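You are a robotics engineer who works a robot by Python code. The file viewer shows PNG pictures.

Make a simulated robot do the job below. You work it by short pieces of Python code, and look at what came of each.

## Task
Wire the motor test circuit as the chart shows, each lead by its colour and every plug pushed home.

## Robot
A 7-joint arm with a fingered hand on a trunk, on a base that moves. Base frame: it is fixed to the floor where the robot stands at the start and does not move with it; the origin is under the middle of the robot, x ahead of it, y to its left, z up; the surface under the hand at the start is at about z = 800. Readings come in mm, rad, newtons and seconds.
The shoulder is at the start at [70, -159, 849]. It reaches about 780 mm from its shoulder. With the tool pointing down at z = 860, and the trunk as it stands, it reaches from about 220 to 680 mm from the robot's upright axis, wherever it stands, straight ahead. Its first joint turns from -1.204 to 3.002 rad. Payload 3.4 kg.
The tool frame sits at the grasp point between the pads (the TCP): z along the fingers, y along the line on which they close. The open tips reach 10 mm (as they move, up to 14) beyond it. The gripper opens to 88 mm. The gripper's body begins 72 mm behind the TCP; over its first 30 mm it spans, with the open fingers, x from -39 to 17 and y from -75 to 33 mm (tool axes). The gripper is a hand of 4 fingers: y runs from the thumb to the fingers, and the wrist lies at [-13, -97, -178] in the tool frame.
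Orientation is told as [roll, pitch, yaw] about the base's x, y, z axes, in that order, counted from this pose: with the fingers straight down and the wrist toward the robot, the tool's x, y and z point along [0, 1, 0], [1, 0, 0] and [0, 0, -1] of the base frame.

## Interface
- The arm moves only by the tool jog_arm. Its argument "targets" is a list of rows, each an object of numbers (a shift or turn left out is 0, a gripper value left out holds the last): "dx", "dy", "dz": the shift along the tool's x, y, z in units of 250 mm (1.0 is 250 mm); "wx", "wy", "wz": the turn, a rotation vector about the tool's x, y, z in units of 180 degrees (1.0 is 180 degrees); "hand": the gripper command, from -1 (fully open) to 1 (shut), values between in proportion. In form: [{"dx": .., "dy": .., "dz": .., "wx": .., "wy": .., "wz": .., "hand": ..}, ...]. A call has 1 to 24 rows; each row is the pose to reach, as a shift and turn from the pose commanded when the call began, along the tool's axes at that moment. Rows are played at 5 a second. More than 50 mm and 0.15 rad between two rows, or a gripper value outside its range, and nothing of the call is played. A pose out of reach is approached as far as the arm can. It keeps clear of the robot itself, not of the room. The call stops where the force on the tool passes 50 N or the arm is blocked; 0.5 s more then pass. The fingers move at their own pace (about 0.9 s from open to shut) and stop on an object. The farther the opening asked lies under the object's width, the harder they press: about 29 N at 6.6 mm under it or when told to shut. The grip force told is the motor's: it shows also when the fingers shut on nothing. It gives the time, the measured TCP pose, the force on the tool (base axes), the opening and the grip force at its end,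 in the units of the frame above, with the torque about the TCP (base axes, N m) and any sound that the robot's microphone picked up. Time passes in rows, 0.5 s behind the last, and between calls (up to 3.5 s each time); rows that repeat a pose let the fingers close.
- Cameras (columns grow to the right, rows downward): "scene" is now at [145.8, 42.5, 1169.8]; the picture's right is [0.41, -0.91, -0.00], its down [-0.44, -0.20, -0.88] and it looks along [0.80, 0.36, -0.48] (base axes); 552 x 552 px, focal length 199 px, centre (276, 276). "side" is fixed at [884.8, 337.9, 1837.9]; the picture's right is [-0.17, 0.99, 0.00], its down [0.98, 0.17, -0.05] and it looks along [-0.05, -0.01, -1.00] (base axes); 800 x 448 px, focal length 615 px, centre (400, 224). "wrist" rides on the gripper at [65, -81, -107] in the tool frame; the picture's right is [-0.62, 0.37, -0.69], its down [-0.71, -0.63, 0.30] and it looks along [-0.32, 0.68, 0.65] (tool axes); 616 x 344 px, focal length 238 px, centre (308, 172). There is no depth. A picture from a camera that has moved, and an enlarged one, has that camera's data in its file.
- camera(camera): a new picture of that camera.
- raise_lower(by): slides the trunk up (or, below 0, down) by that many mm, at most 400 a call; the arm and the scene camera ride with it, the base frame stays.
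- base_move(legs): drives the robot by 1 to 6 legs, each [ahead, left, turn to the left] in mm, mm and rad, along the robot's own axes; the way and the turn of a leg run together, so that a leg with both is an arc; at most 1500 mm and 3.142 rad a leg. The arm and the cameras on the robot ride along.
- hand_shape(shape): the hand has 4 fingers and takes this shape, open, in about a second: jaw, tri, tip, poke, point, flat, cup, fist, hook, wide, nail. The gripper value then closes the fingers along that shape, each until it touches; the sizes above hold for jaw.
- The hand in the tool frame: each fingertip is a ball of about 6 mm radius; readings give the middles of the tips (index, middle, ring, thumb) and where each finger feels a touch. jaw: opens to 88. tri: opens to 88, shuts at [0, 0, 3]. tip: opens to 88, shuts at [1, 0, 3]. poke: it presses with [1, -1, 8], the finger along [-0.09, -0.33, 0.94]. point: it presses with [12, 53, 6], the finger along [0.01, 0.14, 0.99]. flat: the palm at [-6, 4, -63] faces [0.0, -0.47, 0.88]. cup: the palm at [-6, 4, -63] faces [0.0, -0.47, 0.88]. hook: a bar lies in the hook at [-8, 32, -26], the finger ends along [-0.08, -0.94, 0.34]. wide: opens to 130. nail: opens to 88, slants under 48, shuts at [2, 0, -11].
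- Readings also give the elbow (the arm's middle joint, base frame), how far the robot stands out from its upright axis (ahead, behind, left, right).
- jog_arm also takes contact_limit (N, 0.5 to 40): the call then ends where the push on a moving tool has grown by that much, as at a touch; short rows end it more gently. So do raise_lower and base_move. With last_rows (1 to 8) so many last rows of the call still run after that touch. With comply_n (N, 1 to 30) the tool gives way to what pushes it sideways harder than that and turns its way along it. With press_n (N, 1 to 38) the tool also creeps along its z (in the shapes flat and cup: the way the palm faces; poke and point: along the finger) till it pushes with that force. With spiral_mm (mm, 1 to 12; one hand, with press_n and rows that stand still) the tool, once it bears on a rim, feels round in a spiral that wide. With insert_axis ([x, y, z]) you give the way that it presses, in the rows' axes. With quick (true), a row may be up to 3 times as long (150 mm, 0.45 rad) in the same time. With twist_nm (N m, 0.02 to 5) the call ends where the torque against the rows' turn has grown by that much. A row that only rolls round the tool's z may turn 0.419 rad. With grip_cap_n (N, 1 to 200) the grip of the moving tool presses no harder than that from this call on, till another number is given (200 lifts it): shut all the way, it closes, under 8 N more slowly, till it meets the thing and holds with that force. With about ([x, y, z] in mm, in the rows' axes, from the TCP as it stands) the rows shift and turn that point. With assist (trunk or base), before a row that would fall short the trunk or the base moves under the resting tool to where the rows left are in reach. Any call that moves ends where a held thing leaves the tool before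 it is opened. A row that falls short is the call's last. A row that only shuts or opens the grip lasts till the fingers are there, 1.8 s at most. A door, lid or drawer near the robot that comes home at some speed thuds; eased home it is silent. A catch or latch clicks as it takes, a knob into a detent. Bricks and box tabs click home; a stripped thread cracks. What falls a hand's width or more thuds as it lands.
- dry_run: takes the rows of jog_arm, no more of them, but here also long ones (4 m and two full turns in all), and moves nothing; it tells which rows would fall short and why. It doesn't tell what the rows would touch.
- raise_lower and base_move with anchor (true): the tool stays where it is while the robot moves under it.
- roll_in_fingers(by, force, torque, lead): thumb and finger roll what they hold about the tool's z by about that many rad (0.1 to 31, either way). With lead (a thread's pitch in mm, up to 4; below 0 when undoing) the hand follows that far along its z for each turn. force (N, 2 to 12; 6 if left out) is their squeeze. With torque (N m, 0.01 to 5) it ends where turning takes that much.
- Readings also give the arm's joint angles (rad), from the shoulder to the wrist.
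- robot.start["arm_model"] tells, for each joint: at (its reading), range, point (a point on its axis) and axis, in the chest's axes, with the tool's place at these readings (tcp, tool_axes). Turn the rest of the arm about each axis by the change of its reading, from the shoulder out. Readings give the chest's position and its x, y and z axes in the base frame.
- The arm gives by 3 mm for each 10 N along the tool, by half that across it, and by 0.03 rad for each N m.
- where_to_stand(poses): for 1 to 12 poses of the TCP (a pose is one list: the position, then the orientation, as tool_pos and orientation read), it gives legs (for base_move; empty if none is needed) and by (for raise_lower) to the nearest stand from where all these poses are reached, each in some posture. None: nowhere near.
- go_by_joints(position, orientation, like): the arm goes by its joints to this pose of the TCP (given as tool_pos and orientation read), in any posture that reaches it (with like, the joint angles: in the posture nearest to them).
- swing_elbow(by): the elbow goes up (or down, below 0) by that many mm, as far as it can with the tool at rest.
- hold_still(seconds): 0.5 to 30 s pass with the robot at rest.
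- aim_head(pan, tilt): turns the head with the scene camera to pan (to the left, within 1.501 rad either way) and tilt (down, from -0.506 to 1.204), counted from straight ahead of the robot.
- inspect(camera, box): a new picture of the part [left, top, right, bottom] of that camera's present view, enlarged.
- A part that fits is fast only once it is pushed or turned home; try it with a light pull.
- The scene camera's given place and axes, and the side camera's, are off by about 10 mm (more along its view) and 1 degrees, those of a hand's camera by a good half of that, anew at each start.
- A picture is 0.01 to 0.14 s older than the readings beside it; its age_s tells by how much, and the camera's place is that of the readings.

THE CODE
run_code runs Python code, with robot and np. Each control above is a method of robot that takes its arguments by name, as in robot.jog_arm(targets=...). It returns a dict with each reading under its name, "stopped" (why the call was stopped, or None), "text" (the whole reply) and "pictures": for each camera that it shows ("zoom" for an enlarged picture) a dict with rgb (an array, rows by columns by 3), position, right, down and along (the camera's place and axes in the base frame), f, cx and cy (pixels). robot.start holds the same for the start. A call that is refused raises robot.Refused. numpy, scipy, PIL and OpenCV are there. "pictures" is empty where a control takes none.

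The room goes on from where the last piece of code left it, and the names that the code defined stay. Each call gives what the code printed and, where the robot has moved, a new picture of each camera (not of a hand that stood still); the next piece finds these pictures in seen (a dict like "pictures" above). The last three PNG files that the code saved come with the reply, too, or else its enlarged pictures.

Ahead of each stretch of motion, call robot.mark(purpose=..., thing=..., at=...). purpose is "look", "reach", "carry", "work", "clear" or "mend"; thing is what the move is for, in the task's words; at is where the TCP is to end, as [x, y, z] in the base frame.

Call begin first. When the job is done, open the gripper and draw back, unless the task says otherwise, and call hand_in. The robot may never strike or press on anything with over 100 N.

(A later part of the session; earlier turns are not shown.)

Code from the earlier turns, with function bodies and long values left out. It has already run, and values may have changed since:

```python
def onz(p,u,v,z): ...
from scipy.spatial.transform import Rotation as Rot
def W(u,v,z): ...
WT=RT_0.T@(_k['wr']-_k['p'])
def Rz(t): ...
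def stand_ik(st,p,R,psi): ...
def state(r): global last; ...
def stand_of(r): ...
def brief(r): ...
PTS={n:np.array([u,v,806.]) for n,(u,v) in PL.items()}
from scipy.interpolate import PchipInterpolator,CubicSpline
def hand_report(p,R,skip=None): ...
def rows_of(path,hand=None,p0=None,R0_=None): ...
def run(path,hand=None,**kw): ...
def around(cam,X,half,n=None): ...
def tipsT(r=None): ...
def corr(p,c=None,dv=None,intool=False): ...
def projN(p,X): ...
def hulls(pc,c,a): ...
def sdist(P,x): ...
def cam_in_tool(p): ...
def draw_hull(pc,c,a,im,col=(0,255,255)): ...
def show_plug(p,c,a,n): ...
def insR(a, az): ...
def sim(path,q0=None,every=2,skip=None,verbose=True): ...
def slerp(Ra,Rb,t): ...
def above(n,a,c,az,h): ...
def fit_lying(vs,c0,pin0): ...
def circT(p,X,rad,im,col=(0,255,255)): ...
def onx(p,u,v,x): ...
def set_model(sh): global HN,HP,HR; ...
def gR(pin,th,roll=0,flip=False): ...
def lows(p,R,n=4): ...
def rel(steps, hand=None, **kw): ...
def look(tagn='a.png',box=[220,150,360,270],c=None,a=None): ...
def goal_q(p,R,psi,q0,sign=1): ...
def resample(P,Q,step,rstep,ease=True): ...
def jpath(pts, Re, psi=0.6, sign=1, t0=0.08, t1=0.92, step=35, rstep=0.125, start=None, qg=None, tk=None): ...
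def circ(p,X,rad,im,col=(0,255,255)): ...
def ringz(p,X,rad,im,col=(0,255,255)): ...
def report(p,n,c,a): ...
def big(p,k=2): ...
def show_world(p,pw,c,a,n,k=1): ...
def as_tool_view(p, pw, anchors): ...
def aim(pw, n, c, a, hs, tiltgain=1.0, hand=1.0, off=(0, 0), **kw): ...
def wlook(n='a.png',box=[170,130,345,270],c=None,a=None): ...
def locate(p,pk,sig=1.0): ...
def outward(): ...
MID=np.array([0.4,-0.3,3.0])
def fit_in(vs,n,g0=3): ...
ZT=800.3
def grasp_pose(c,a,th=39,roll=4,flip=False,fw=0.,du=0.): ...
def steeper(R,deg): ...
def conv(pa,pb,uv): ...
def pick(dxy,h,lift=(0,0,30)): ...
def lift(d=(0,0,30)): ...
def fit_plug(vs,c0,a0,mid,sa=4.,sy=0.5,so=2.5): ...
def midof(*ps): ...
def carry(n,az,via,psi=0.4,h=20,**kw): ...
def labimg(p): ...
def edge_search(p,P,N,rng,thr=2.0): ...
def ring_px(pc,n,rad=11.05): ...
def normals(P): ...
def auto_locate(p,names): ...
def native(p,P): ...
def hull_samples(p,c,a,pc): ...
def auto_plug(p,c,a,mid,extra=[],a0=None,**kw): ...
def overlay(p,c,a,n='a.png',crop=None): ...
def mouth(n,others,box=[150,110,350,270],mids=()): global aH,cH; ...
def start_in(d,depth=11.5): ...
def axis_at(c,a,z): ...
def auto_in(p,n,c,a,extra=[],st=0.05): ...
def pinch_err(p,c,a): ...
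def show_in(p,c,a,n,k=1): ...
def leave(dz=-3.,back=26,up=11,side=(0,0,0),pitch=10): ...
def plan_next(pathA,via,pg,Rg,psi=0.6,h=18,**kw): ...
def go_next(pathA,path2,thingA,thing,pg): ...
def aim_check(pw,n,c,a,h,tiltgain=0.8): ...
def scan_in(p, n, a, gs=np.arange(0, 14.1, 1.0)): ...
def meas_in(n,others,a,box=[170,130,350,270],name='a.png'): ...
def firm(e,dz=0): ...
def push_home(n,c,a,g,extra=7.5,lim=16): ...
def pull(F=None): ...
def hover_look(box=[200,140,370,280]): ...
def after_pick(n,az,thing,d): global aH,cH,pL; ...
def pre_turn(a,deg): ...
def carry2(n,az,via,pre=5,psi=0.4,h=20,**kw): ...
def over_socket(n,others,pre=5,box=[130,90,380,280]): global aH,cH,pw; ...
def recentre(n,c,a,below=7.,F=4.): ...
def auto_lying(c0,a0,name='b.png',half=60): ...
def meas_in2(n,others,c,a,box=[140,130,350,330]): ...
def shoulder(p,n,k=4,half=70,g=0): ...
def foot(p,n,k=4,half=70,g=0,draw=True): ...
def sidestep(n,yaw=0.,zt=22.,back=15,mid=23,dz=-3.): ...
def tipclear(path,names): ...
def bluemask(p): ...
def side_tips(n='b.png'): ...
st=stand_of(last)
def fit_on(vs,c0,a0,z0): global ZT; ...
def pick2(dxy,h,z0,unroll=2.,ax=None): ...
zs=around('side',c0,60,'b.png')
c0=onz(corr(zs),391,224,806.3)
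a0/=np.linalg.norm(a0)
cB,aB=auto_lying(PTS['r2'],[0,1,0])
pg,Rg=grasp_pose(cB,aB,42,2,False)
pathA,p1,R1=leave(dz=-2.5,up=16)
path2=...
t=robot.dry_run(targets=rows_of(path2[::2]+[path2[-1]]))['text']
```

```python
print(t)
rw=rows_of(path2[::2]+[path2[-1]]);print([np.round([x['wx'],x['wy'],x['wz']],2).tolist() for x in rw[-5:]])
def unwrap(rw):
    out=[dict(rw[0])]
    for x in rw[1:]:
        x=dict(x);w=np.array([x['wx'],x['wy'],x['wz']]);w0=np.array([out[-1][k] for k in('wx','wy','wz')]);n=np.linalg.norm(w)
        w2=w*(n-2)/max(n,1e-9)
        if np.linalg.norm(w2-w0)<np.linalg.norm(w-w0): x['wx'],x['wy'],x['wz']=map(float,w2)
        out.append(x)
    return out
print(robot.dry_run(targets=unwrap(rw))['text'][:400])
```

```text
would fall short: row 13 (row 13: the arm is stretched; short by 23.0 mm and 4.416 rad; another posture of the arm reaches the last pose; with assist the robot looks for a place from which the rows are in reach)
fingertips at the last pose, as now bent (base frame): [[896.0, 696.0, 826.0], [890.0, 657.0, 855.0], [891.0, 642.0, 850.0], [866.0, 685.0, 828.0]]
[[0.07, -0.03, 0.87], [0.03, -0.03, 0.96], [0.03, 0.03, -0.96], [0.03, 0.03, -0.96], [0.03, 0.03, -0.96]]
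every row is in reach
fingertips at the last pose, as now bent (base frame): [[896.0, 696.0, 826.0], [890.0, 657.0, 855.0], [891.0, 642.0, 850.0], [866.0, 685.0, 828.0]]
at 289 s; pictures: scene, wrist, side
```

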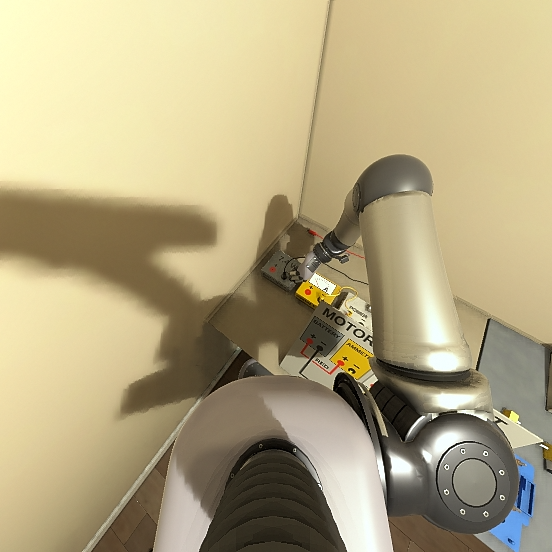

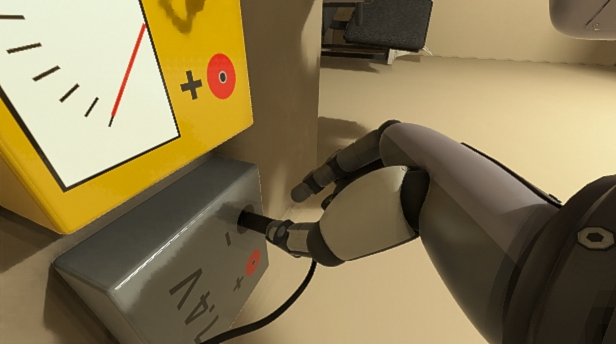

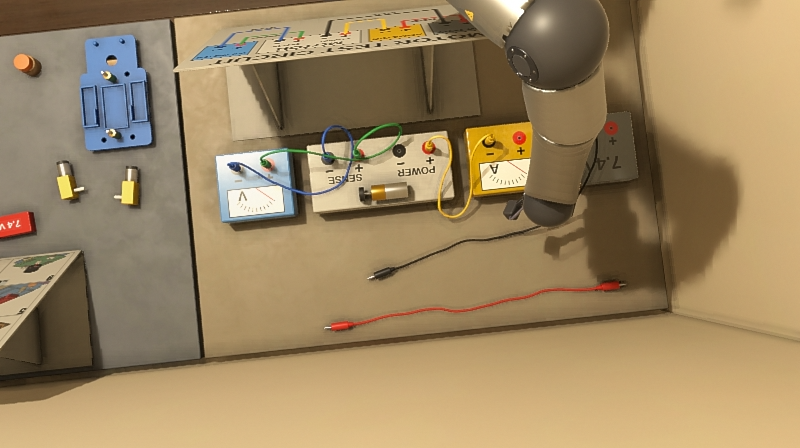

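```python
r=run(path2,hand=0.58)
p=hover_look();side_tips();print(hand_report(*state(last)))
z=around('side',np.array([830,370,850.]),110,'c.png')
```

```text
t 292.0 stopped None | p [929.5 397.5 930.6] F [-0.  -1.1  0.2] open 16.5 grip 0.1 | q [ 2.05  0.35  0.04  1.77 -1.09  0.86 -0.07] psi 0.21 armclr 140 chest z 1216
t 295.0 stopped None | p [1037.9  423.2  828.5] F [-0.   0.2  0.2] open 16.5 grip 0.0 | q [ 1.53  0.42  0.5   1.1  -0.37  0.31  0.62] psi 0.57 armclr 97 chest z 1216
pinch - plug [-2.4 -1.3 20.5] tips [-2.5 -1.2 19.8]
(np.float64(11.49746478320344), 'PIP', np.float64(26.134600169592773), 'DIP')
at 295 s; pictures: scene, wrist, side, a.png, b.png, c.png
```

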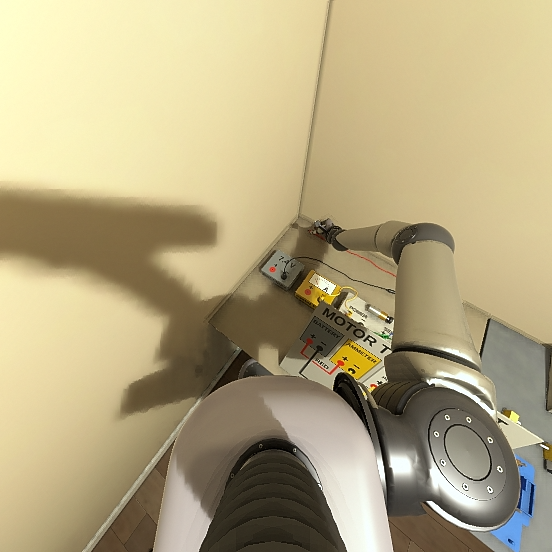

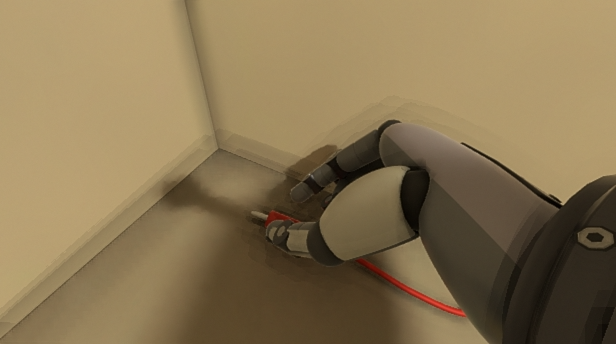

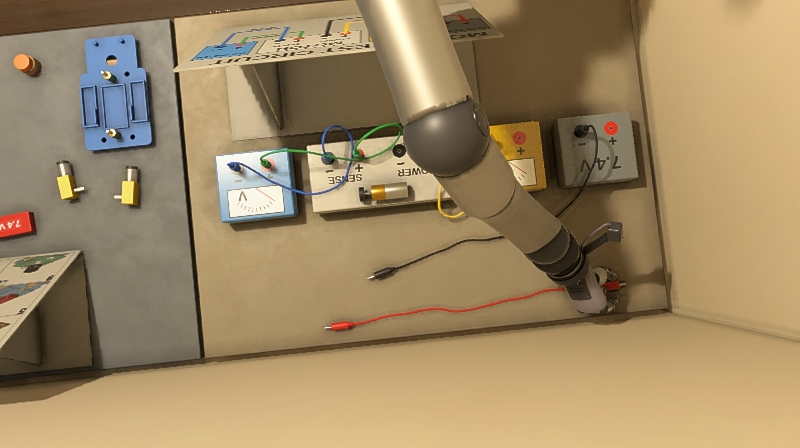

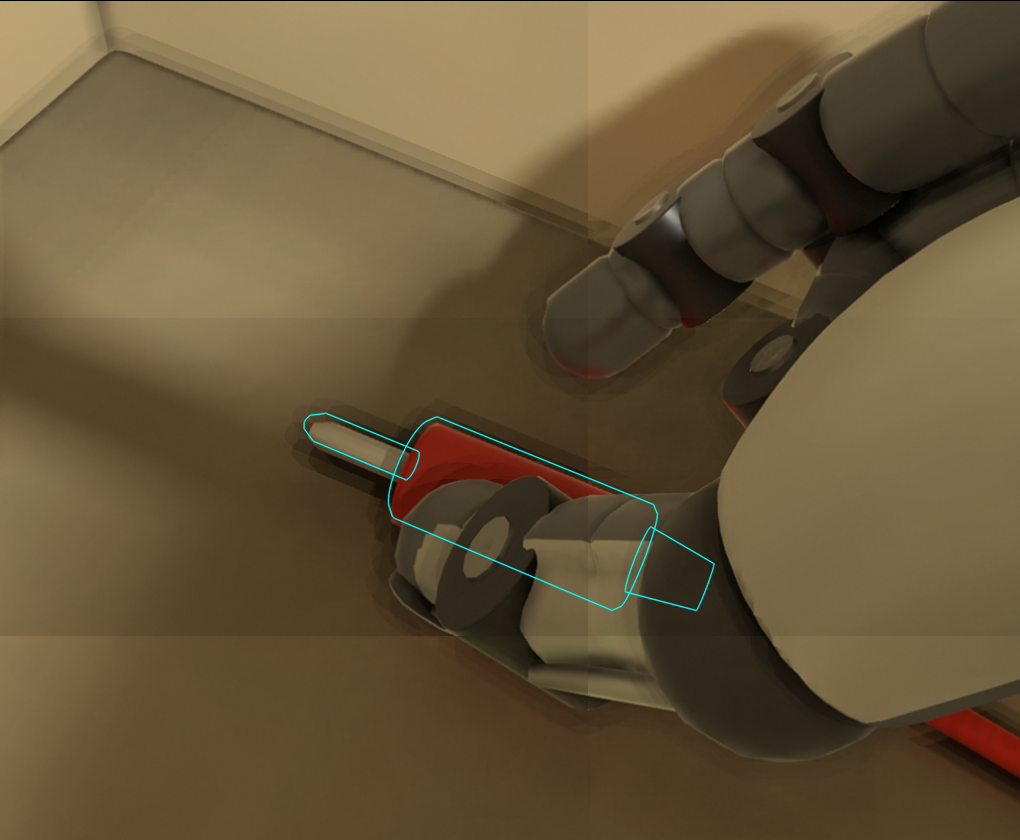

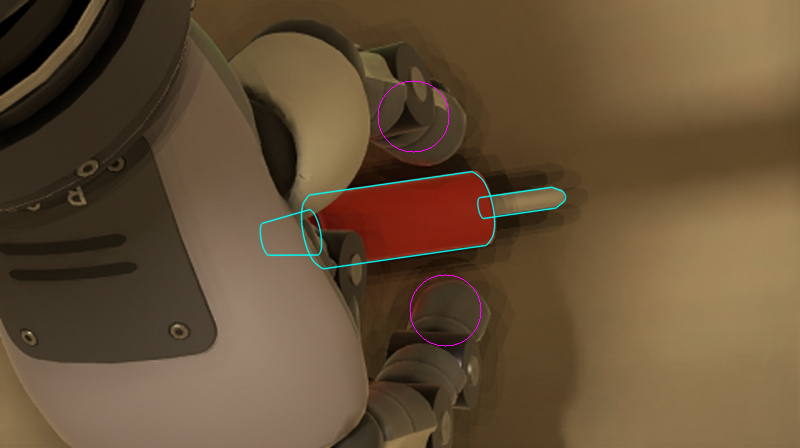

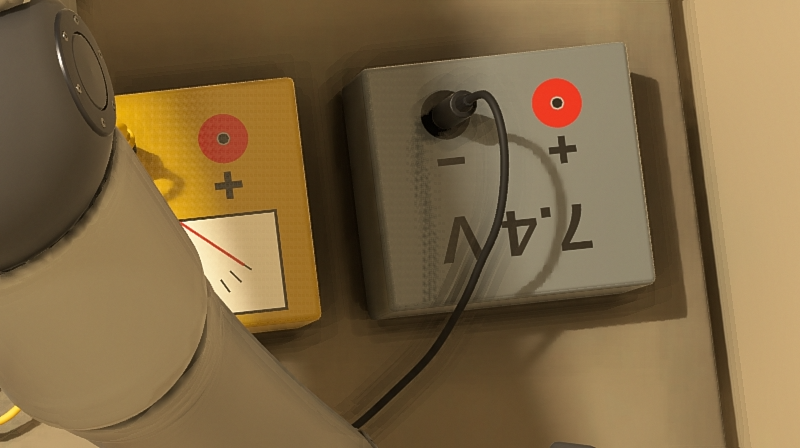

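```python
robot.mark(purpose='reach',thing='red lead, left plug',at=list(W(*pg)))
print(tipsT()[[0,3]].round(1))
ok=pick2((1.4,0.4),20.0,ZT,unroll=0.8);print(ok)
if ok:
    cH,aH=np.array([-1.3,0,5.3]),np.array([0.743,0,0.669]);pe,Re=above('Bp',aH,cH,212,0)
    robot.mark(purpose='carry',thing='red lead, left plug to battery plus',at=list(W(*pe)))
    r=lift((-10,0,26));pL=look(c=cH,a=aH);cH,aH=auto_plug(pL,cH,aH,midof(pL));show_plug(pL,cH,aH,'a.png')
```

```text
[[1053.4  426.9  825.1]
 [1021.3  424.9  827.3]]
t 297.4 stopped stopped in row 10: the force on the tool changed by as much as was asked; the commanded pose now lies on the row's line, as far along as the tool got | p [1040.   424.4  809.8] F [-0.3  0.7  1.1] open 19.4 grip 0.1 | q [ 1.45  0.41  0.54  1.02 -0.42  0.31  0.64] psi 0.59 armclr 86 chest z 1216
    touch : [None, None, None, [-4.3, -17.5, 10.2]]
    stopped in row 10 : the force on the tool changed by as much as was asked; the commanded pose now lies on the row's line, as far along as the tool got
[[1054.3  427.8  807.5]
 [1023.3  427.4  807.7]]
t 299.0 stopped None | p [1041.7  423.2  809. ] F [ 0.4 -0.4  3.8] open 6.7 grip 4.8 | q [ 1.44  0.41  0.55  1.   -0.43  0.31  0.64] psi 0.60 armclr 85 chest z 1216
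    mean force : [1.64, 0.28, 5.37]
    touch : [[1.3, 5.1, 4.6], None, None, [-0.3, -8.6, 4.8]]
   tips [2.5, 8.7, 3.4] [1.0, -11.2, 2.8] [[1050.2, 427.6, 808.0], [1030.4, 425.5, 807.8]]
True
t 300.6 stopped None | p [1028.9  424.2  833.4] F [-0.3  0.6 -0.5] open 5.1 grip 2.8 | q [ 1.57  0.42  0.46  1.18 -0.32  0.36  0.58] psi 0.54 armclr 102 chest z 1216
    touch : [[-0.2, 5.3, 4.2], None, None, [-0.6, -7.0, 4.0]]
   tips [1.4, 8.9, 4.3] [0.2, -10.3, 2.4] [[1037.6, 428.4, 831.0], [1018.5, 425.6, 831.9]]
c [-1.   -0.19  4.62] a [0.743 0.003 0.67 ] tip [19.98 -0.1  23.54] sd [0.26 0.43 0.62] [0.9 0.6] rms 0.30 change 0.2 deg out,y,along [ 2.1  0.5 -0.5]
at 301 s; pictures: scene, wrist, side, a.png
```

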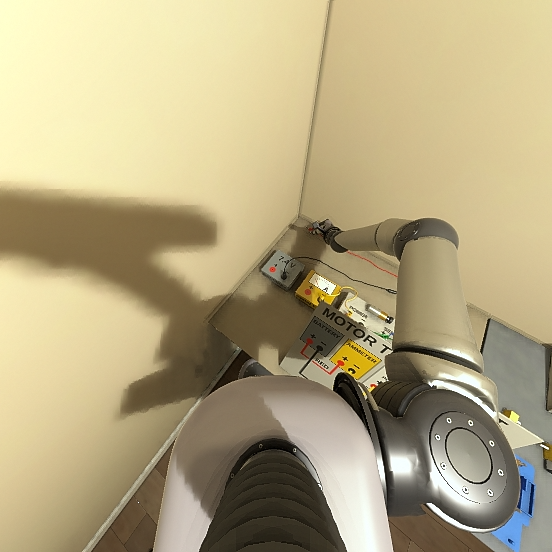

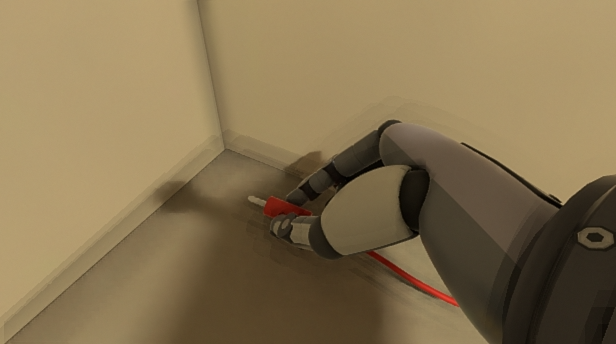

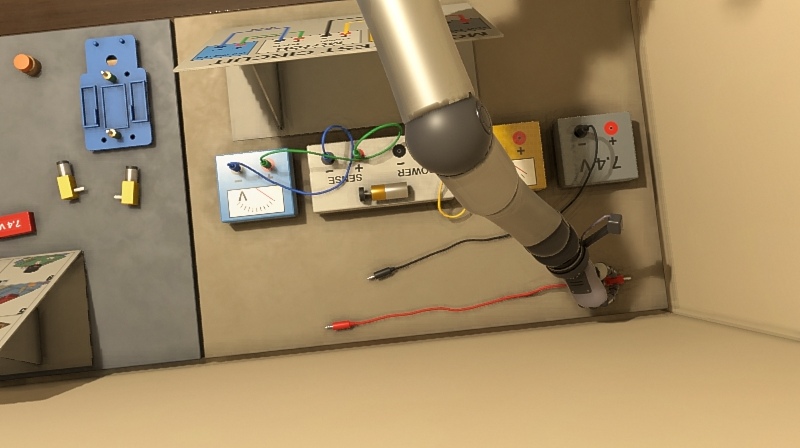

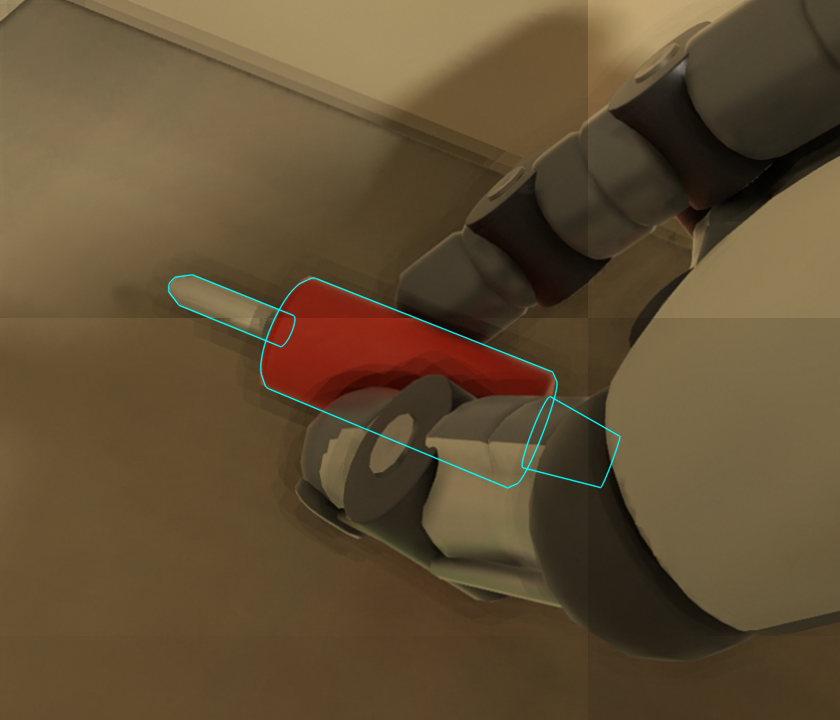

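```python
def yawpitch(Re,pts,tk,yk,pk_,step=36,rstep=0.125):
    pa,Ra=state(last);y0=Ra[:,1]
    yaw=(np.degrees(np.arctan2(Re[1,1],Re[0,1])-np.arctan2(y0[1],y0[0]))+180)%360-180
    rv=Rot.from_matrix(Rz(np.radians(-yaw))@Re@Ra.T).as_rotvec();print('yaw %.0f pitch %.0f'%(yaw,np.degrees(np.linalg.norm(rv))))
    ss=np.linspace(0,1,200);s=np.r_[0,tk];P=PchipInterpolator(s,np.array([pa]+list(pts),float))(ss)
    Y=PchipInterpolator(s,np.r_[0,yk])(ss);Pt=PchipInterpolator(s,np.r_[0,pk_])(ss)
    Q=Rot.from_matrix([Rz(np.radians(yaw*a))@Rot.from_rotvec(rv*b).as_matrix()@Ra for a,b in zip(Y,Pt)])
    return resample(P,Q,step,rstep)
def ymom(path,far):
    o=[]
    for pp,RR in path:
        c=far-pp;c/=np.linalg.norm(c);rr=-RR@aH;x=np.cross(rr,c);an=np.arccos(np.clip(rr@c,-1,1))
        o.append(round(float(2*np.sin(an/2)/1.414*(x@RR[:,1])/max(1e-6,np.linalg.norm(x))),2))
    return o
aP=pre_turn(aH,5)
for az in(206,214):
    pe,Re=above('Bp',aP,cH,az,20)
    path=yawpitch(Re,[[930,440,885],[830,455,925],[772,458,945],[772,452,930],pe],[0.2,0.42,0.62,0.85,1.0],[0.22,0.52,0.78,0.98,1],[0,0.03,0.35,0.92,1])
    sim(path,every=2,verbose=az==214);print(ymom(path,np.array([1020,60,806.])))
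```

```text
yaw 78 pitch 95
n 24 min arm 84 env 33 low 27 lim 0.00 | max err 72.7 dq 0.35 end [ 1.98 -0.4   0.42  1.94  0.66  1.2  -1.37] psi 0.29 arm 84 env 38 iMCP low 27 thIP
[0.07, 0.1, 0.12, 0.14, 0.17, 0.19, 0.21, 0.25, 0.31, 0.38, 0.44, 0.5, 0.56, 0.61, 0.66, 0.7, 0.73, 0.76, 0.77, 0.78, 0.78, 0.76, 0.73, 0.72]
yaw 86 pitch 95
0 [1015.  426.  841.] [ 1.61  0.43  0.46  1.25 -0.35  0.38  0.57] psi 0.56 arm 106 env 33 PIP low 39 DIP lim 0.84 err 0.0 dq 0.00
2 [955. 436. 873.] [ 1.75  0.51  0.47  1.51 -0.48  0.4   0.52] psi 0.63 arm 121 env 86 DIP low 71 DIP lim 0.91 err 0.1 dq 0.12
4 [894. 446. 900.] [ 1.83  0.58  0.52  1.67 -0.67  0.32  0.48] psi 0.73 arm 127 env 70 DIP low 62 thIP lim 0.84 err 0.1 dq 0.09
6 [843. 454. 920.] [ 1.85  0.63  0.61  1.76 -0.84  0.17  0.44] psi 0.84 arm 128 env 57 DIP low 65 thIP lim 0.75 err 0.1 dq 0.09
8 [805. 456. 934.] [ 1.95  0.56  0.58  1.83 -0.9   0.08  0.4 ] psi 0.81 arm 119 env 49 PIP low 64 thIP lim 0.68 err 0.1 dq 0.09
10 [782. 458. 942.] [ 2.14  0.29  0.41  1.91 -0.8   0.16  0.38] psi 0.52 arm 111 env 42 PIP low 71 thIP lim 0.60 err 0.1 dq 0.14
12 [772. 458. 945.] [ 2.28  0.01  0.3   1.96 -0.7   0.24  0.34] psi 0.24 arm 106 env 37 PIP low 77 thIP lim 0.41 err 0.1 dq 0.14
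14 [772. 457. 944.] [ 2.38 -0.28  0.23  2.   -0.57  0.34  0.28] psi -0.04 arm 101 env 35 PIP low 76 thIP lim 0.12 err 0.1 dq 0.15
16 [772. 456. 942.] [ 2.44 -0.4   0.21  2.05 -0.28  0.43  0.04] psi -0.16 arm 96 env 35 PIP low 74 thIP lim 0.00 err 42.6 dq 0.19
18 [772. 455. 939.] [ 2.43 -0.4   0.3   2.1   0.21  0.55 -0.55] psi -0.10 arm 85 env 36 PIP low 69 thIP lim 0.00 err 55.0 dq 0.32
20 [772. 453. 933.] [ 2.3  -0.4   0.4   2.11  0.5   0.85 -1.08] psi 0.06 arm 77 env 38 PIP low 61 thIP lim 0.00 err 20.8 dq 0.22
22 [777. 450. 901.] [ 2.05 -0.4   0.38  2.03  0.5   1.15 -1.29] psi 0.20 arm 68 env 41 PIP low 32 thIP lim 0.00 err 8.2 dq 0.13
23 [779. 450. 891.] [ 2.   -0.4   0.37  2.01  0.48  1.18 -1.31] psi 0.22 arm 66 env 41 PIP low 24 thIP lim 0.00 err 2.4 dq 0.05
n 24 min arm 66 env 33 low 24 lim 0.00 | max err 57.0 dq 0.32 end [ 2.   -0.4   0.37  2.01  0.48  1.18 -1.31] psi 0.22 arm 66 env 41 PIP low 24 thIP
[0.07, 0.1, 0.12, 0.15, 0.17, 0.19, 0.21, 0.24, 0.3, 0.36, 0.42, 0.48, 0.53, 0.58, 0.62, 0.65, 0.68, 0.69, 0.7, 0.69, 0.67, 0.64, 0.6, 0.6]
at 301 s; pictures: none, as the robot has not moved
```

```python
far=np.array([1020,60,806.]);pe,Re=above('Bp',aP,cH,212,20)
pts=[np.array(x,float) for x in([930,440,885],[830,455,925],[774,458,945],[773,452,928],pe)];tk=[0.2,0.42,0.62,0.85,1.0]
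for yk,pk_ in(([0.15,0.35,0.5,0.9,1],[0,0.05,0.4,0.92,1]),([0.12,0.27,0.42,0.85,1],[0.02,0.12,0.5,0.95,1]),([0.1,0.2,0.35,0.85,1],[0.05,0.25,0.62,0.97,1])):
    path=yawpitch(Re,pts,tk,yk,pk_);sim(path,verbose=False);print(ymom(path,far))
for psi in(0.5,0.8):
  for t0 in(0.1,0.3):
    path=jpath(pts,Re,psi=psi,t0=t0,t1=0.92,tk=tk);print(psi,t0,end=' ');sim(path,verbose=False);print(ymom(path,far))
```

```text
yaw 84 pitch 95
n 24 min arm 71 env 31 low 25 lim 0.00 | max err 86.6 dq 0.32 end [ 1.99 -0.4   0.38  1.99  0.53  1.18 -1.32] psi 0.24 arm 71 env 41 PIP low 25 thIP
[0.07, 0.1, 0.12, 0.14, 0.17, 0.2, 0.24, 0.32, 0.4, 0.48, 0.55, 0.62, 0.68, 0.74, 0.78, 0.82, 0.84, 0.85, 0.85, 0.83, 0.79, 0.72, 0.65, 0.63]
yaw 84 pitch 95
n 24 min arm 69 env 28 low 25 lim 0.00 | max err 128.4 dq 0.42 end [ 1.99 -0.4   0.38  1.99  0.53  1.18 -1.32] psi 0.24 arm 71 env 41 PIP low 25 thIP
[0.07, 0.1, 0.14, 0.17, 0.21, 0.26, 0.32, 0.4, 0.48, 0.56, 0.64, 0.71, 0.77, 0.82, 0.87, 0.9, 0.93, 0.93, 0.93, 0.9, 0.84, 0.74, 0.67, 0.63]
yaw 84 pitch 95
n 24 min arm 71 env 17 low 25 lim 0.00 | max err 296.6 dq 0.72 end [ 1.99 -0.4   0.39  1.99  0.53  1.18 -1.32] psi 0.24 arm 71 env 41 PIP low 25 thIP
[0.07, 0.11, 0.16, 0.21, 0.27, 0.35, 0.44, 0.51, 0.59, 0.67, 0.74, 0.81, 0.87, 0.92, 0.96, 0.98, 0.99, 0.99, 0.96, 0.92, 0.84, 0.74, 0.66, 0.63]
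0.5 0.1 n 22 min arm 38 env 33 low 25 lim 0.00 | max err 8.9 dq 0.18 end [ 1.99 -0.4   0.38  1.99  0.53  1.18 -1.32] psi 0.24 arm 71 env 41 PIP low 25 thIP
[0.07, 0.1, 0.14, 0.19, 0.25, 0.3, 0.36, 0.41, 0.46, 0.51, 0.56, 0.6, 0.63, 0.66, 0.67, 0.69, 0.69, 0.69, 0.68, 0.65, 0.64, 0.63]
0.5 0.3 n 25 min arm 32 env 33 low 25 lim 0.00 | max err 8.6 dq 0.18 end [ 1.99 -0.4   0.38  1.99  0.53  1.18 -1.32] psi 0.24 arm 71 env 41 PIP low 25 thIP
[0.07, 0.1, 0.12, 0.14, 0.16, 0.19, 0.24, 0.3, 0.35, 0.4, 0.45, 0.49, 0.54, 0.57, 0.61, 0.63, 0.66, 0.67, 0.68, 0.69, 0.69, 0.67, 0.65, 0.64, 0.63]
0.8 0.1 n 22 min arm 38 env 33 low 25 lim 0.00 | max err 8.2 dq 0.18 end [ 1.99 -0.4   0.38  1.99  0.53  1.18 -1.32] psi 0.24 arm 71 env 41 PIP low 25 thIP
[0.07, 0.1, 0.14, 0.19, 0.25, 0.31, 0.37, 0.42, 0.47, 0.52, 0.57, 0.61, 0.64, 0.67, 0.68, 0.69, 0.7, 0.69, 0.68, 0.65, 0.64, 0.63]
0.8 0.3 n 25 min arm 32 env 33 low 25 lim 0.00 | max err 8.0 dq 0.18 end [ 1.99 -0.4   0.38  1.99  0.53  1.18 -1.32] psi 0.24 arm 71 env 41 PIP low 25 thIP
[0.07, 0.1, 0.12, 0.14, 0.16, 0.19, 0.25, 0.3, 0.35, 0.41, 0.46, 0.5, 0.55, 0.58, 0.62, 0.64, 0.67, 0.68, 0.69, 0.7, 0.69, 0.68, 0.65, 0.64, 0.63]
at 301 s; pictures: none, as the robot has not moved
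```

```python
import inspect
from PIL import Image
for c in ['side','scene','wrist']:
    r=robot.camera(camera=c);im=Image.fromarray(r['pictures'][c]['rgb'])
    im.resize((im.width*2,im.height*2),Image.LANCZOS).save(f'now_{c}.png')
brief(last)
```

```text
t 300.6 stopped None | p [1028.9  424.2  833.4] F [-0.3  0.6 -0.5] open 5.1 grip 2.8 | q [ 1.57  0.42  0.46  1.18 -0.32  0.36  0.58] psi 0.54 armclr 102 chest z 1216
    touch : [[-0.2, 5.3, 4.2], None, None, [-0.6, -7.0, 4.0]]
at 301 s; pictures: now_side.png, now_scene.png, now_wrist.png
```

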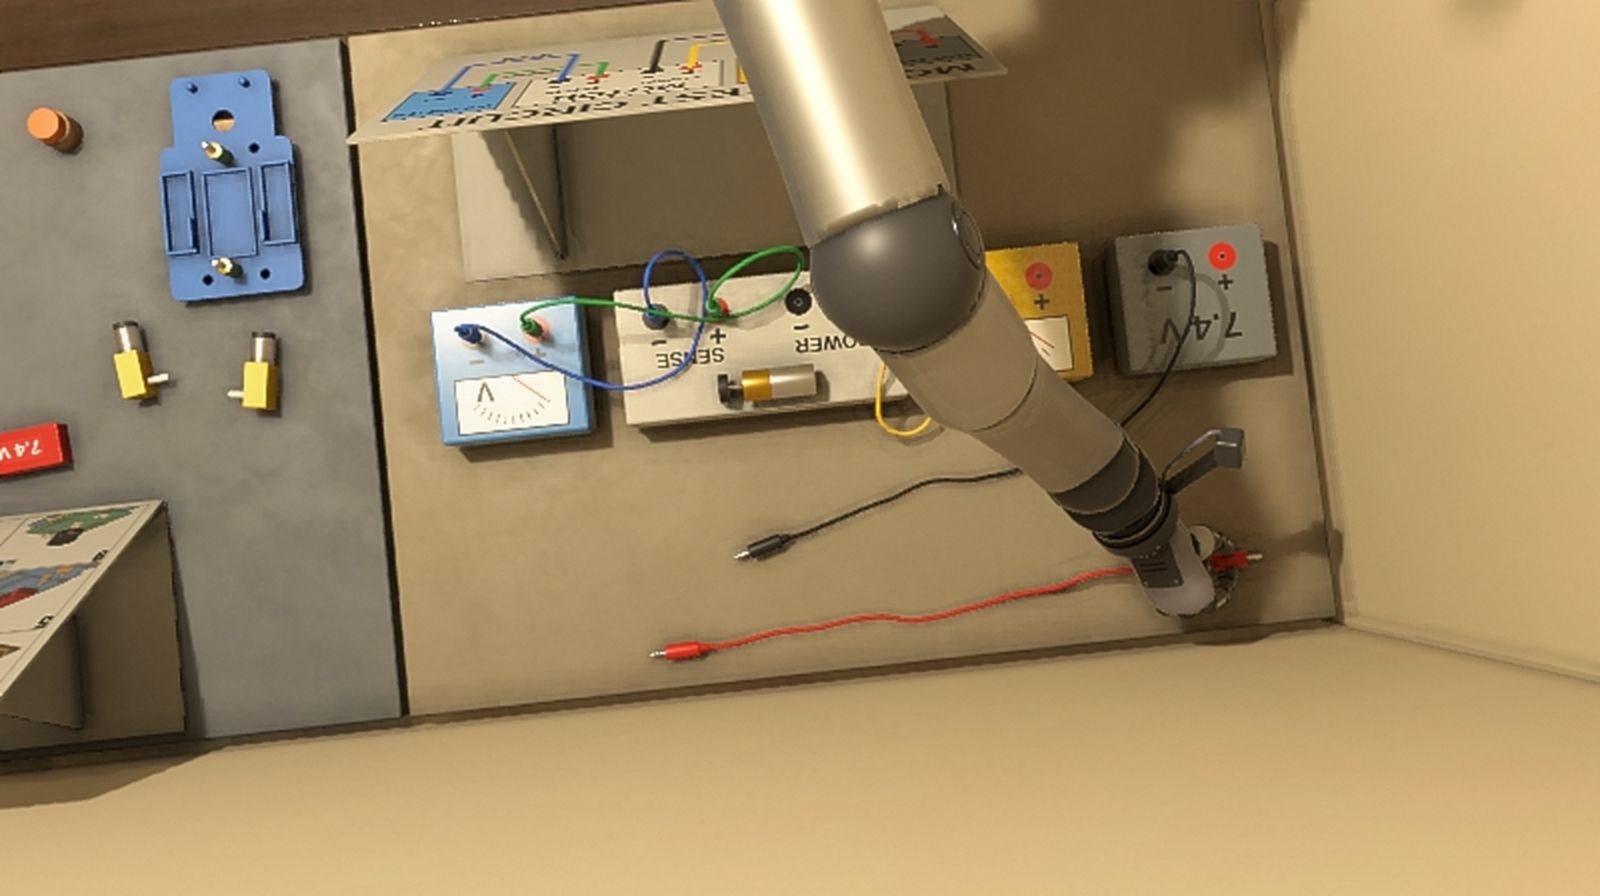

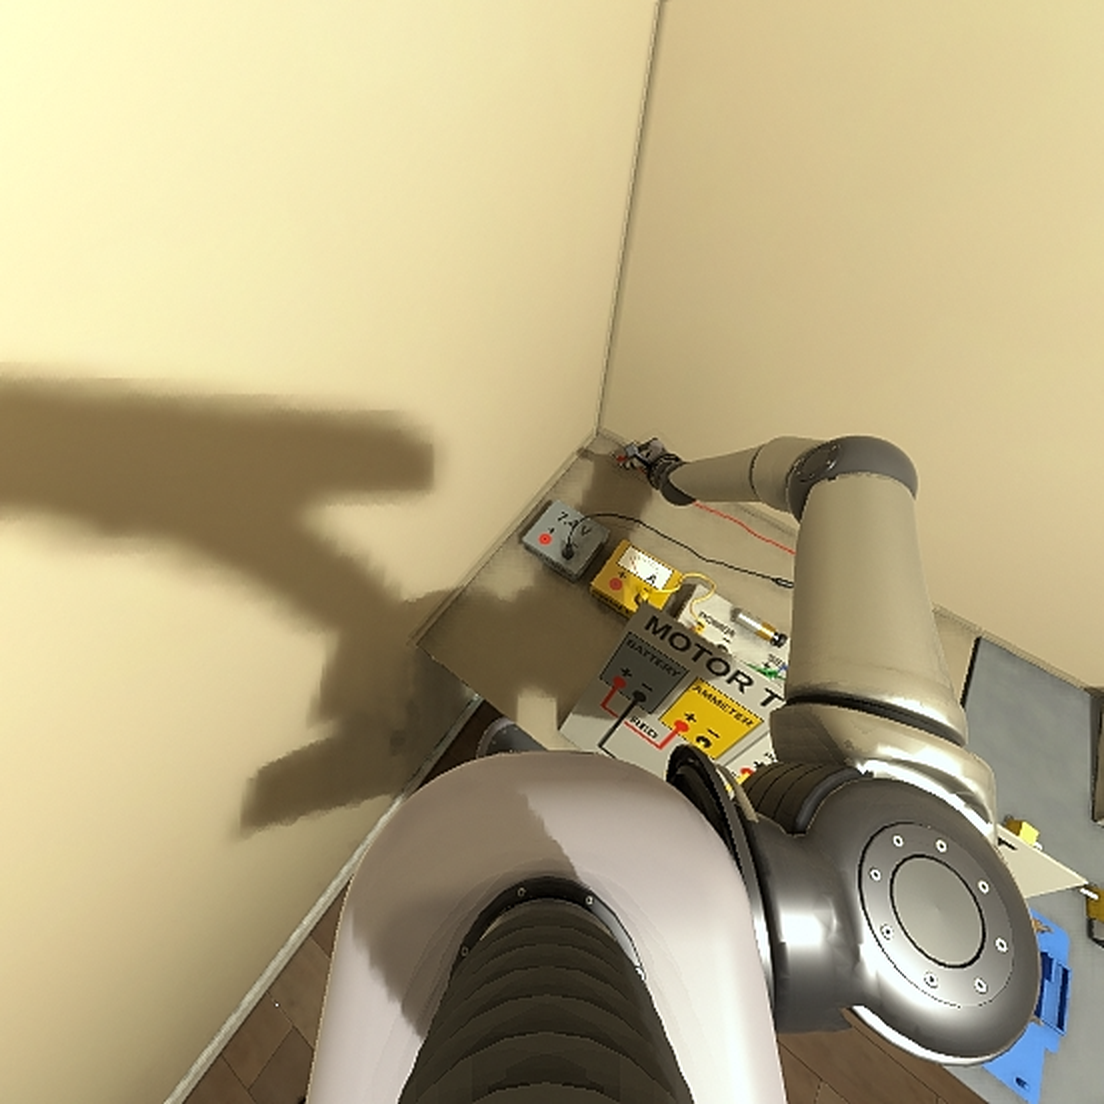

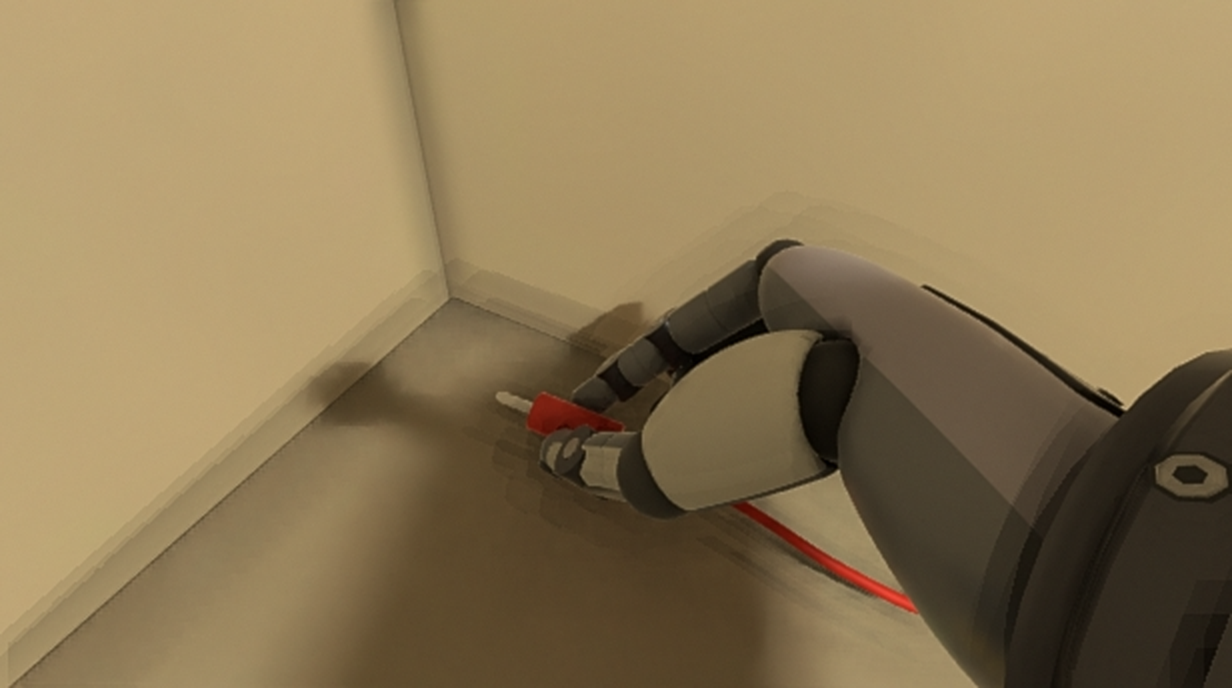

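```python
aP=pre_turn(aH,5)
for az in (200,206,212,218,224):
    pe,Re=above('Bp',aP,cH,az,20)
    print('az',az,pe.round(0),hand_report(pe,Re),lows(*above('Bp',aP,cH,az,-9)))
    for psi in (0.2,0.4,0.6,0.8):
        print('   ',psi,[(q.round(2).tolist(),int(c)) for q,c in stand_ik(stand_of(last),pe,Re,psi)])
print({k:v for k,v in last.items() if k not in('text','pictures')})
```

```text
az 200 [779. 451. 891.] (np.float64(34.19947003611037), 'iMCP', np.float64(30.149132574613475), 'thIP') [('DIP', np.float64(16.7)), ('thIP', np.float64(20.4)), ('PIP', np.float64(27.3)), ('thpp', np.float64(30.5))]
    0.2 []
    0.4 [([1.93, -0.36, 0.49, 1.89, -2.38, -1.25, 1.69], 92), ([1.93, -0.36, 0.49, 1.89, 0.76, 1.25, -1.45], 92)]
    0.6 [([1.84, -0.22, 0.57, 1.89, -2.47, -1.36, 1.57], 79), ([1.84, -0.22, 0.57, 1.89, 0.67, 1.36, -1.58], 79)]
    0.8 [([1.75, -0.09, 0.67, 1.89, -2.57, -1.45, 1.44], 65), ([1.75, -0.09, 0.67, 1.89, 0.57, 1.45, -1.71], 65)]
az 206 [779. 451. 891.] (np.float64(38.432306809978456), 'iMCP', np.float64(27.61413995761282), 'thIP') [('DIP', np.float64(16.7)), ('thIP', np.float64(20.4)), ('PIP', np.float64(27.2)), ('thpp', np.float64(28.2))]
    0.2 []
    0.4 [([1.93, -0.32, 0.47, 1.94, -2.52, -1.25, 1.7], 78), ([1.93, -0.32, 0.47, 1.94, 0.62, 1.25, -1.45], 78)]
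    0.6 [([1.85, -0.18, 0.56, 1.94, -2.6, -1.34, 1.56], 66), ([1.85, -0.18, 0.56, 1.94, 0.54, 1.34, -1.59], 66)]
    0.8 [([1.75, -0.04, 0.65, 1.94, -2.69, -1.42, 1.41], 53), ([1.75, -0.04, 0.65, 1.94, 0.45, 1.42, -1.73], 53)]
az 212 [779. 450. 891.] (np.float64(41.074215167864736), 'PIP', np.float64(25.20578888699557), 'thIP') [('DIP', np.float64(16.7)), ('thIP', np.float64(18.1)), ('thpp', np.float64(24.4)), ('PIP', np.float64(27.1))]
    0.2 []
    0.4 [([1.93, -0.28, 0.45, 1.99, -2.66, -1.24, 1.69], 64), ([1.93, -0.28, 0.45, 1.99, 0.48, 1.24, -1.45], 64)]
    0.6 [([1.85, -0.13, 0.54, 1.99, -2.73, -1.32, 1.54], 52), ([1.85, -0.13, 0.54, 1.99, 0.41, 1.32, -1.6], 52)]
    0.8 [([1.76, 0.02, 0.63, 1.99, -2.81, -1.37, 1.38], 39), ([1.76, 0.02, 0.63, 1.99, 0.33, 1.37, -1.76], 39)]
az 218 [779. 450. 891.] (np.float64(43.633682175999525), 'PIP', np.float64(22.977334926663993), 'thIP') [('thIP', np.float64(15.4)), ('DIP', np.float64(16.7)), ('thpp', np.float64(20.4)), ('thMCP', np.float64(26.2))]
    0.2 [([2.0, -0.39, 0.35, 2.03, -2.76, -1.18, 1.85], 57), ([2.0, -0.39, 0.35, 2.03, 0.38, 1.18, -1.29], 57)]
    0.4 [([1.93, -0.23, 0.43, 2.03, -2.81, -1.23, 1.68], 49), ([1.93, -0.23, 0.43, 2.03, 0.33, 1.23, -1.46], 49)]
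    0.6 [([1.85, -0.07, 0.51, 2.03, 0.27, 1.28, -1.63], 40)]
    0.8 [([1.76, 0.07, 0.61, 2.03, 0.21, 1.32, -1.79], 28)]
az 224 [779. 449. 891.] (np.float64(46.53523982092486), 'PIP', np.float64(20.989267786503582), 'thIP') [('thIP', np.float64(12.8)), ('thpp', np.float64(16.5)), ('DIP', np.float64(16.7)), ('thMCP', np.float64(21.7))]
    0.2 [([1.99, -0.34, 0.32, 2.06, 0.23, 1.18, -1.3], 42)]
    0.4 [([1.93, -0.17, 0.4, 2.06, 0.18, 1.22, -1.48], 34)]
    0.6 [([1.85, -0.01, 0.49, 2.06, 0.13, 1.24, -1.66], 26)]
    0.8 [([1.76, 0.14, 0.59, 2.06, 0.08, 1.26, -1.83], 19)]
{'stopped': None, 't': 300.6, 'tool_pos': [877.5, 684.5, 833.4], 'orientation': [0.734, 0.016, 0.305], 'wrist_force': [-0.4, 0.5, -0.5], 'moment': [-0.02, 0.0, 0.02], 'opening': 5.1, 'grip_force': 2.8, 'shape': 'tip', 'fingertips': [[1.4, 8.9, 4.3], [-7.2, -1.6, -46.3], [-20.9, -4.8, -50.8], [0.2, -10.3, 2.4]], 'touch': [[-0.2, 5.3, 4.2], None, None, [-0.6, -7.0, 4.0]], 'joint angles': [1.573, 0.415, 0.463, 1.175, -0.316, 0.365, 0.585], 'elbow': [757.1, 369.1, 1195.9], "joints allow a turn about the tool's z of": [1.396, -1.047], 'trunk travel left (down, up)': [-839.0, 1.0], 'robot x, y, heading': [344.3, 272.3, 0.895], 'stands out': [677.0, 241.0, 237.0, 331.0], 'chest position': [344.7, 273.3, 1216.0], 'chest axes': [[0.6288, 0.7776, -0.0009], [-0.7775, 0.6288, 0.0012], [0.0015, 0.0, 1.0]], 'head pan, tilt': [-0.002, 1.101]}
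at 301 s; pictures: none, as the robot has not moved
```

```python
for az,psi in ((212,0.5),(208,0.6),(216,0.5)):
    pe,Re=above('Bp',aP,cH,az,20)
    pts=[np.array(x,float) for x in ([930,440,885],[830,455,925],[776,456,940],[775,452,922])]+[pe]
    path=jpath(pts,Re,psi=psi,t0=0.1,t1=0.92,tk=[.2,.42,.62,.85,1])
    print(az,psi);sim(path,every=2,verbose=(az==212))
    print(robot.dry_run(targets=rows_of(path[:24]))['text'][:600])
```

```text
212 0.5
0 [1016.  426.  841.] [ 1.62  0.41  0.43  1.26 -0.26  0.42  0.56] psi 0.52 arm 108 env 33 PIP low 38 DIP lim 0.81 err 0.0 dq 0.00
2 [957. 436. 872.] [ 1.8   0.35  0.34  1.59 -0.12  0.61  0.47] psi 0.48 arm 127 env 91 DIP low 69 thIP lim 0.75 err 0.1 dq 0.15
4 [897. 446. 899.] [ 1.94  0.24  0.29  1.83 -0.07  0.79  0.34] psi 0.42 arm 88 env 77 DIP low 58 thIP lim 0.64 err 0.1 dq 0.11
6 [851. 453. 918.] [2.04 0.09 0.28 1.99 0.01 0.92 0.19] psi 0.33 arm 55 env 65 DIP low 61 thIP lim 0.49 err 0.1 dq 0.08
8 [819. 455. 928.] [ 2.11 -0.07  0.28  2.08  0.09  1.    0.05] psi 0.23 arm 39 env 47 wrist low 54 thIP lim 0.33 err 0.1 dq 0.08
10 [792. 456. 936.] [ 2.19 -0.23  0.3   2.15  0.2   1.04 -0.09] psi 0.13 arm 38 env 42 wrist low 59 thIP lim 0.17 err 0.1 dq 0.08
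12 [777. 456. 940.] [ 2.26 -0.38  0.33  2.17  0.31  1.02 -0.24] psi 0.03 arm 46 env 48 PIP low 64 thIP lim 0.02 err 0.1 dq 0.07
14 [776. 456. 938.] [ 2.27 -0.4   0.36  2.15  0.39  1.02 -0.5 ] psi 0.04 arm 56 env 43 PIP low 63 thIP lim 0.00 err 7.3 dq 0.15
16 [775. 454. 933.] [ 2.23 -0.4   0.39  2.13  0.47  1.05 -0.8 ] psi 0.09 arm 65 env 40 PIP low 58 thIP lim 0.00 err 8.0 dq 0.15
18 [775. 452. 923.] [ 2.16 -0.4   0.41  2.09  0.53  1.1  -1.11] psi 0.15 arm 72 env 39 PIP low 50 thIP lim 0.00 err 8.3 dq 0.15
20 [777. 451. 901.] [ 2.04 -0.4   0.4   2.02  0.54  1.17 -1.32] psi 0.22 arm 73 env 40 PIP low 32 thIP lim 0.00 err 5.1 dq 0.07
21 [779. 450. 891.] [ 1.99 -0.4   0.38  1.99  0.53  1.18 -1.32] psi 0.24 arm 71 env 41 PIP low 25 thIP lim 0.00 err 1.6 dq 0.04
n 22 min arm 37 env 33 low 25 lim 0.00 | max err 8.7 dq 0.18 end [ 1.99 -0.4   0.38  1.99  0.53  1.18 -1.32] psi 0.24 arm 71 env 41 PIP low 25 thIP
every row is in reach
fingertips at the last pose, as now bent (base frame): [[631.0, 652.0, 888.0], [599.0, 634.0, 924.0], [603.0, 632.0, 939.0], [635.0, 632.0, 889.0]]
208 0.6
n 22 min arm 37 env 33 low 26 lim 0.00 | max err 8.6 dq 0.18 end [ 1.98 -0.4   0.41  1.96  0.62  1.19 -1.35] psi 0.27 arm 79 env 39 PIP low 26 thIP
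every row is in reach
fingertips at the last pose, as now bent (base frame): [[631.0, 652.0, 888.0], [598.0, 637.0, 924.0], [602.0, 634.0, 939.0], [634.0, 632.0, 889.0]]
216 0.5
n 22 min arm 36 env 33 low 23 lim 0.00 | max err 8.4 dq 0.18 end [ 2.   -0.4   0.35  2.02  0.43  1.17 -1.29] psi 0.20 arm 62 env 42 PIP low 23 thIP
every row is in reach
fingertips at the last pose, as now bent (base frame): [[630.0, 652.0, 888.0], [599.0, 632.0, 924.0], [604.0, 630.0, 939.0], [635.0, 632.0, 889.0]]
at 301 s; pictures: scene, wrist, side
```

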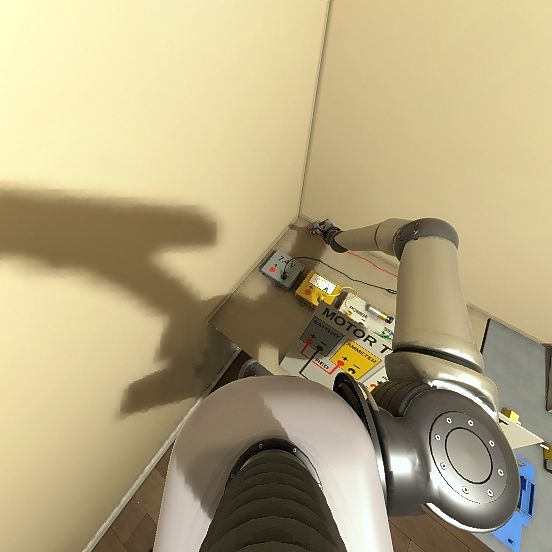

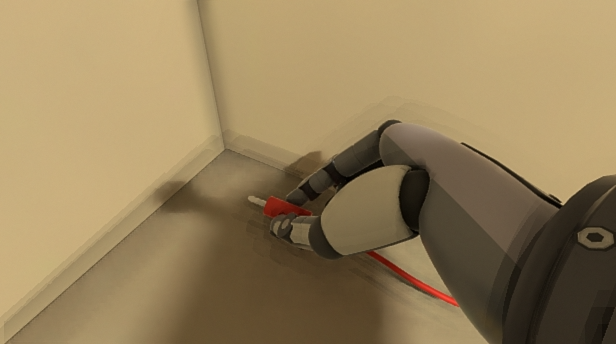

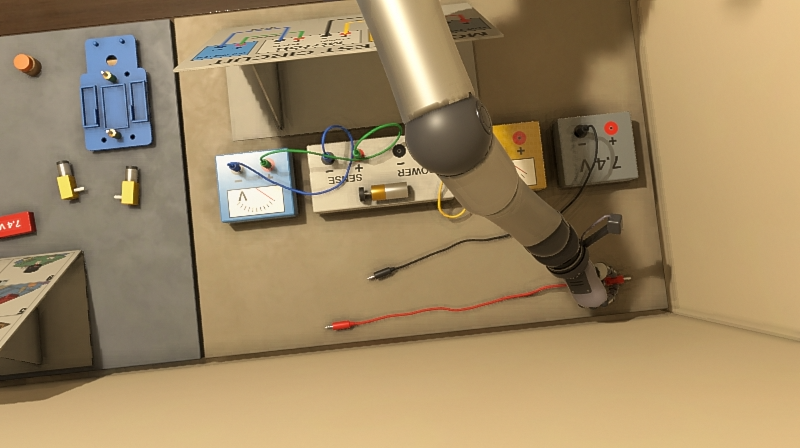

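```python
az=210
pe,Re=above('Bp',aP,cH,az,20)
pts=[np.array(x,float) for x in ([930,440,885],[830,453,925],[777,454,940],[776,452,922])]+[pe]
path=jpath(pts,Re,psi=0.55,t0=0.08,t1=0.9,tk=[.2,.42,.63,.85,1])
sim(path,verbose=False)
t=robot.dry_run(targets=rows_of(path[:24]))['text'];print(t[:60],len(path))
robot.mark(purpose='carry',thing='red lead plug to battery plus',at=list(W(*above('Bp',aP,cH,az,0)[0])))
if 'every row is in reach' in t:
    r=run(path,hand=1.0)
    d,ax=over_socket('Bp',[],5)
```

```text
n 22 min arm 37 env 33 low 25 lim 0.00 | max err 8.6 dq 0.17 end [ 1.99 -0.4   0.4   1.98  0.57  1.19 -1.34] psi 0.26 arm 75 env 40 PIP low 25 thIP
every row is in reach
fingertips at the last pose, as now be 22
t 305.7 stopped None | p [778.5 449.  890.9] F [ 0.3  0.1 -0.1] open 8.5 grip 3.0 | q [ 1.89 -0.2   0.51  1.98  0.49  1.3  -1.53] psi 0.52 armclr 62 chest z 1216
    touch : [[0.5, 5.6, 3.9], None, None, [0.2, -5.7, 2.8]]
view fix [-0.   -0.01 -0.  ] [ 0.62 -0.06  0.45] inliers 48 of 48
c [-0.23  0.34  4.26] a [0.812 0.026 0.583] tip [22.72  1.08 20.71] sd [0.3  0.57 0.79] [0.9 0.7] rms 0.31 change 1.9 deg out,y,along [ 1.5  0.9 -0.1]
pin tip - socket [-1.2   0.44 20.04] axis [-0.021  0.022 -1.   ]
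-9 [('DIP', np.float64(16.5)), ('thIP', np.float64(18.3)), ('thpp', np.float64(25.1)), ('PIP', np.float64(26.4))]
at 306 s; pictures: scene, wrist, side, a.png
```

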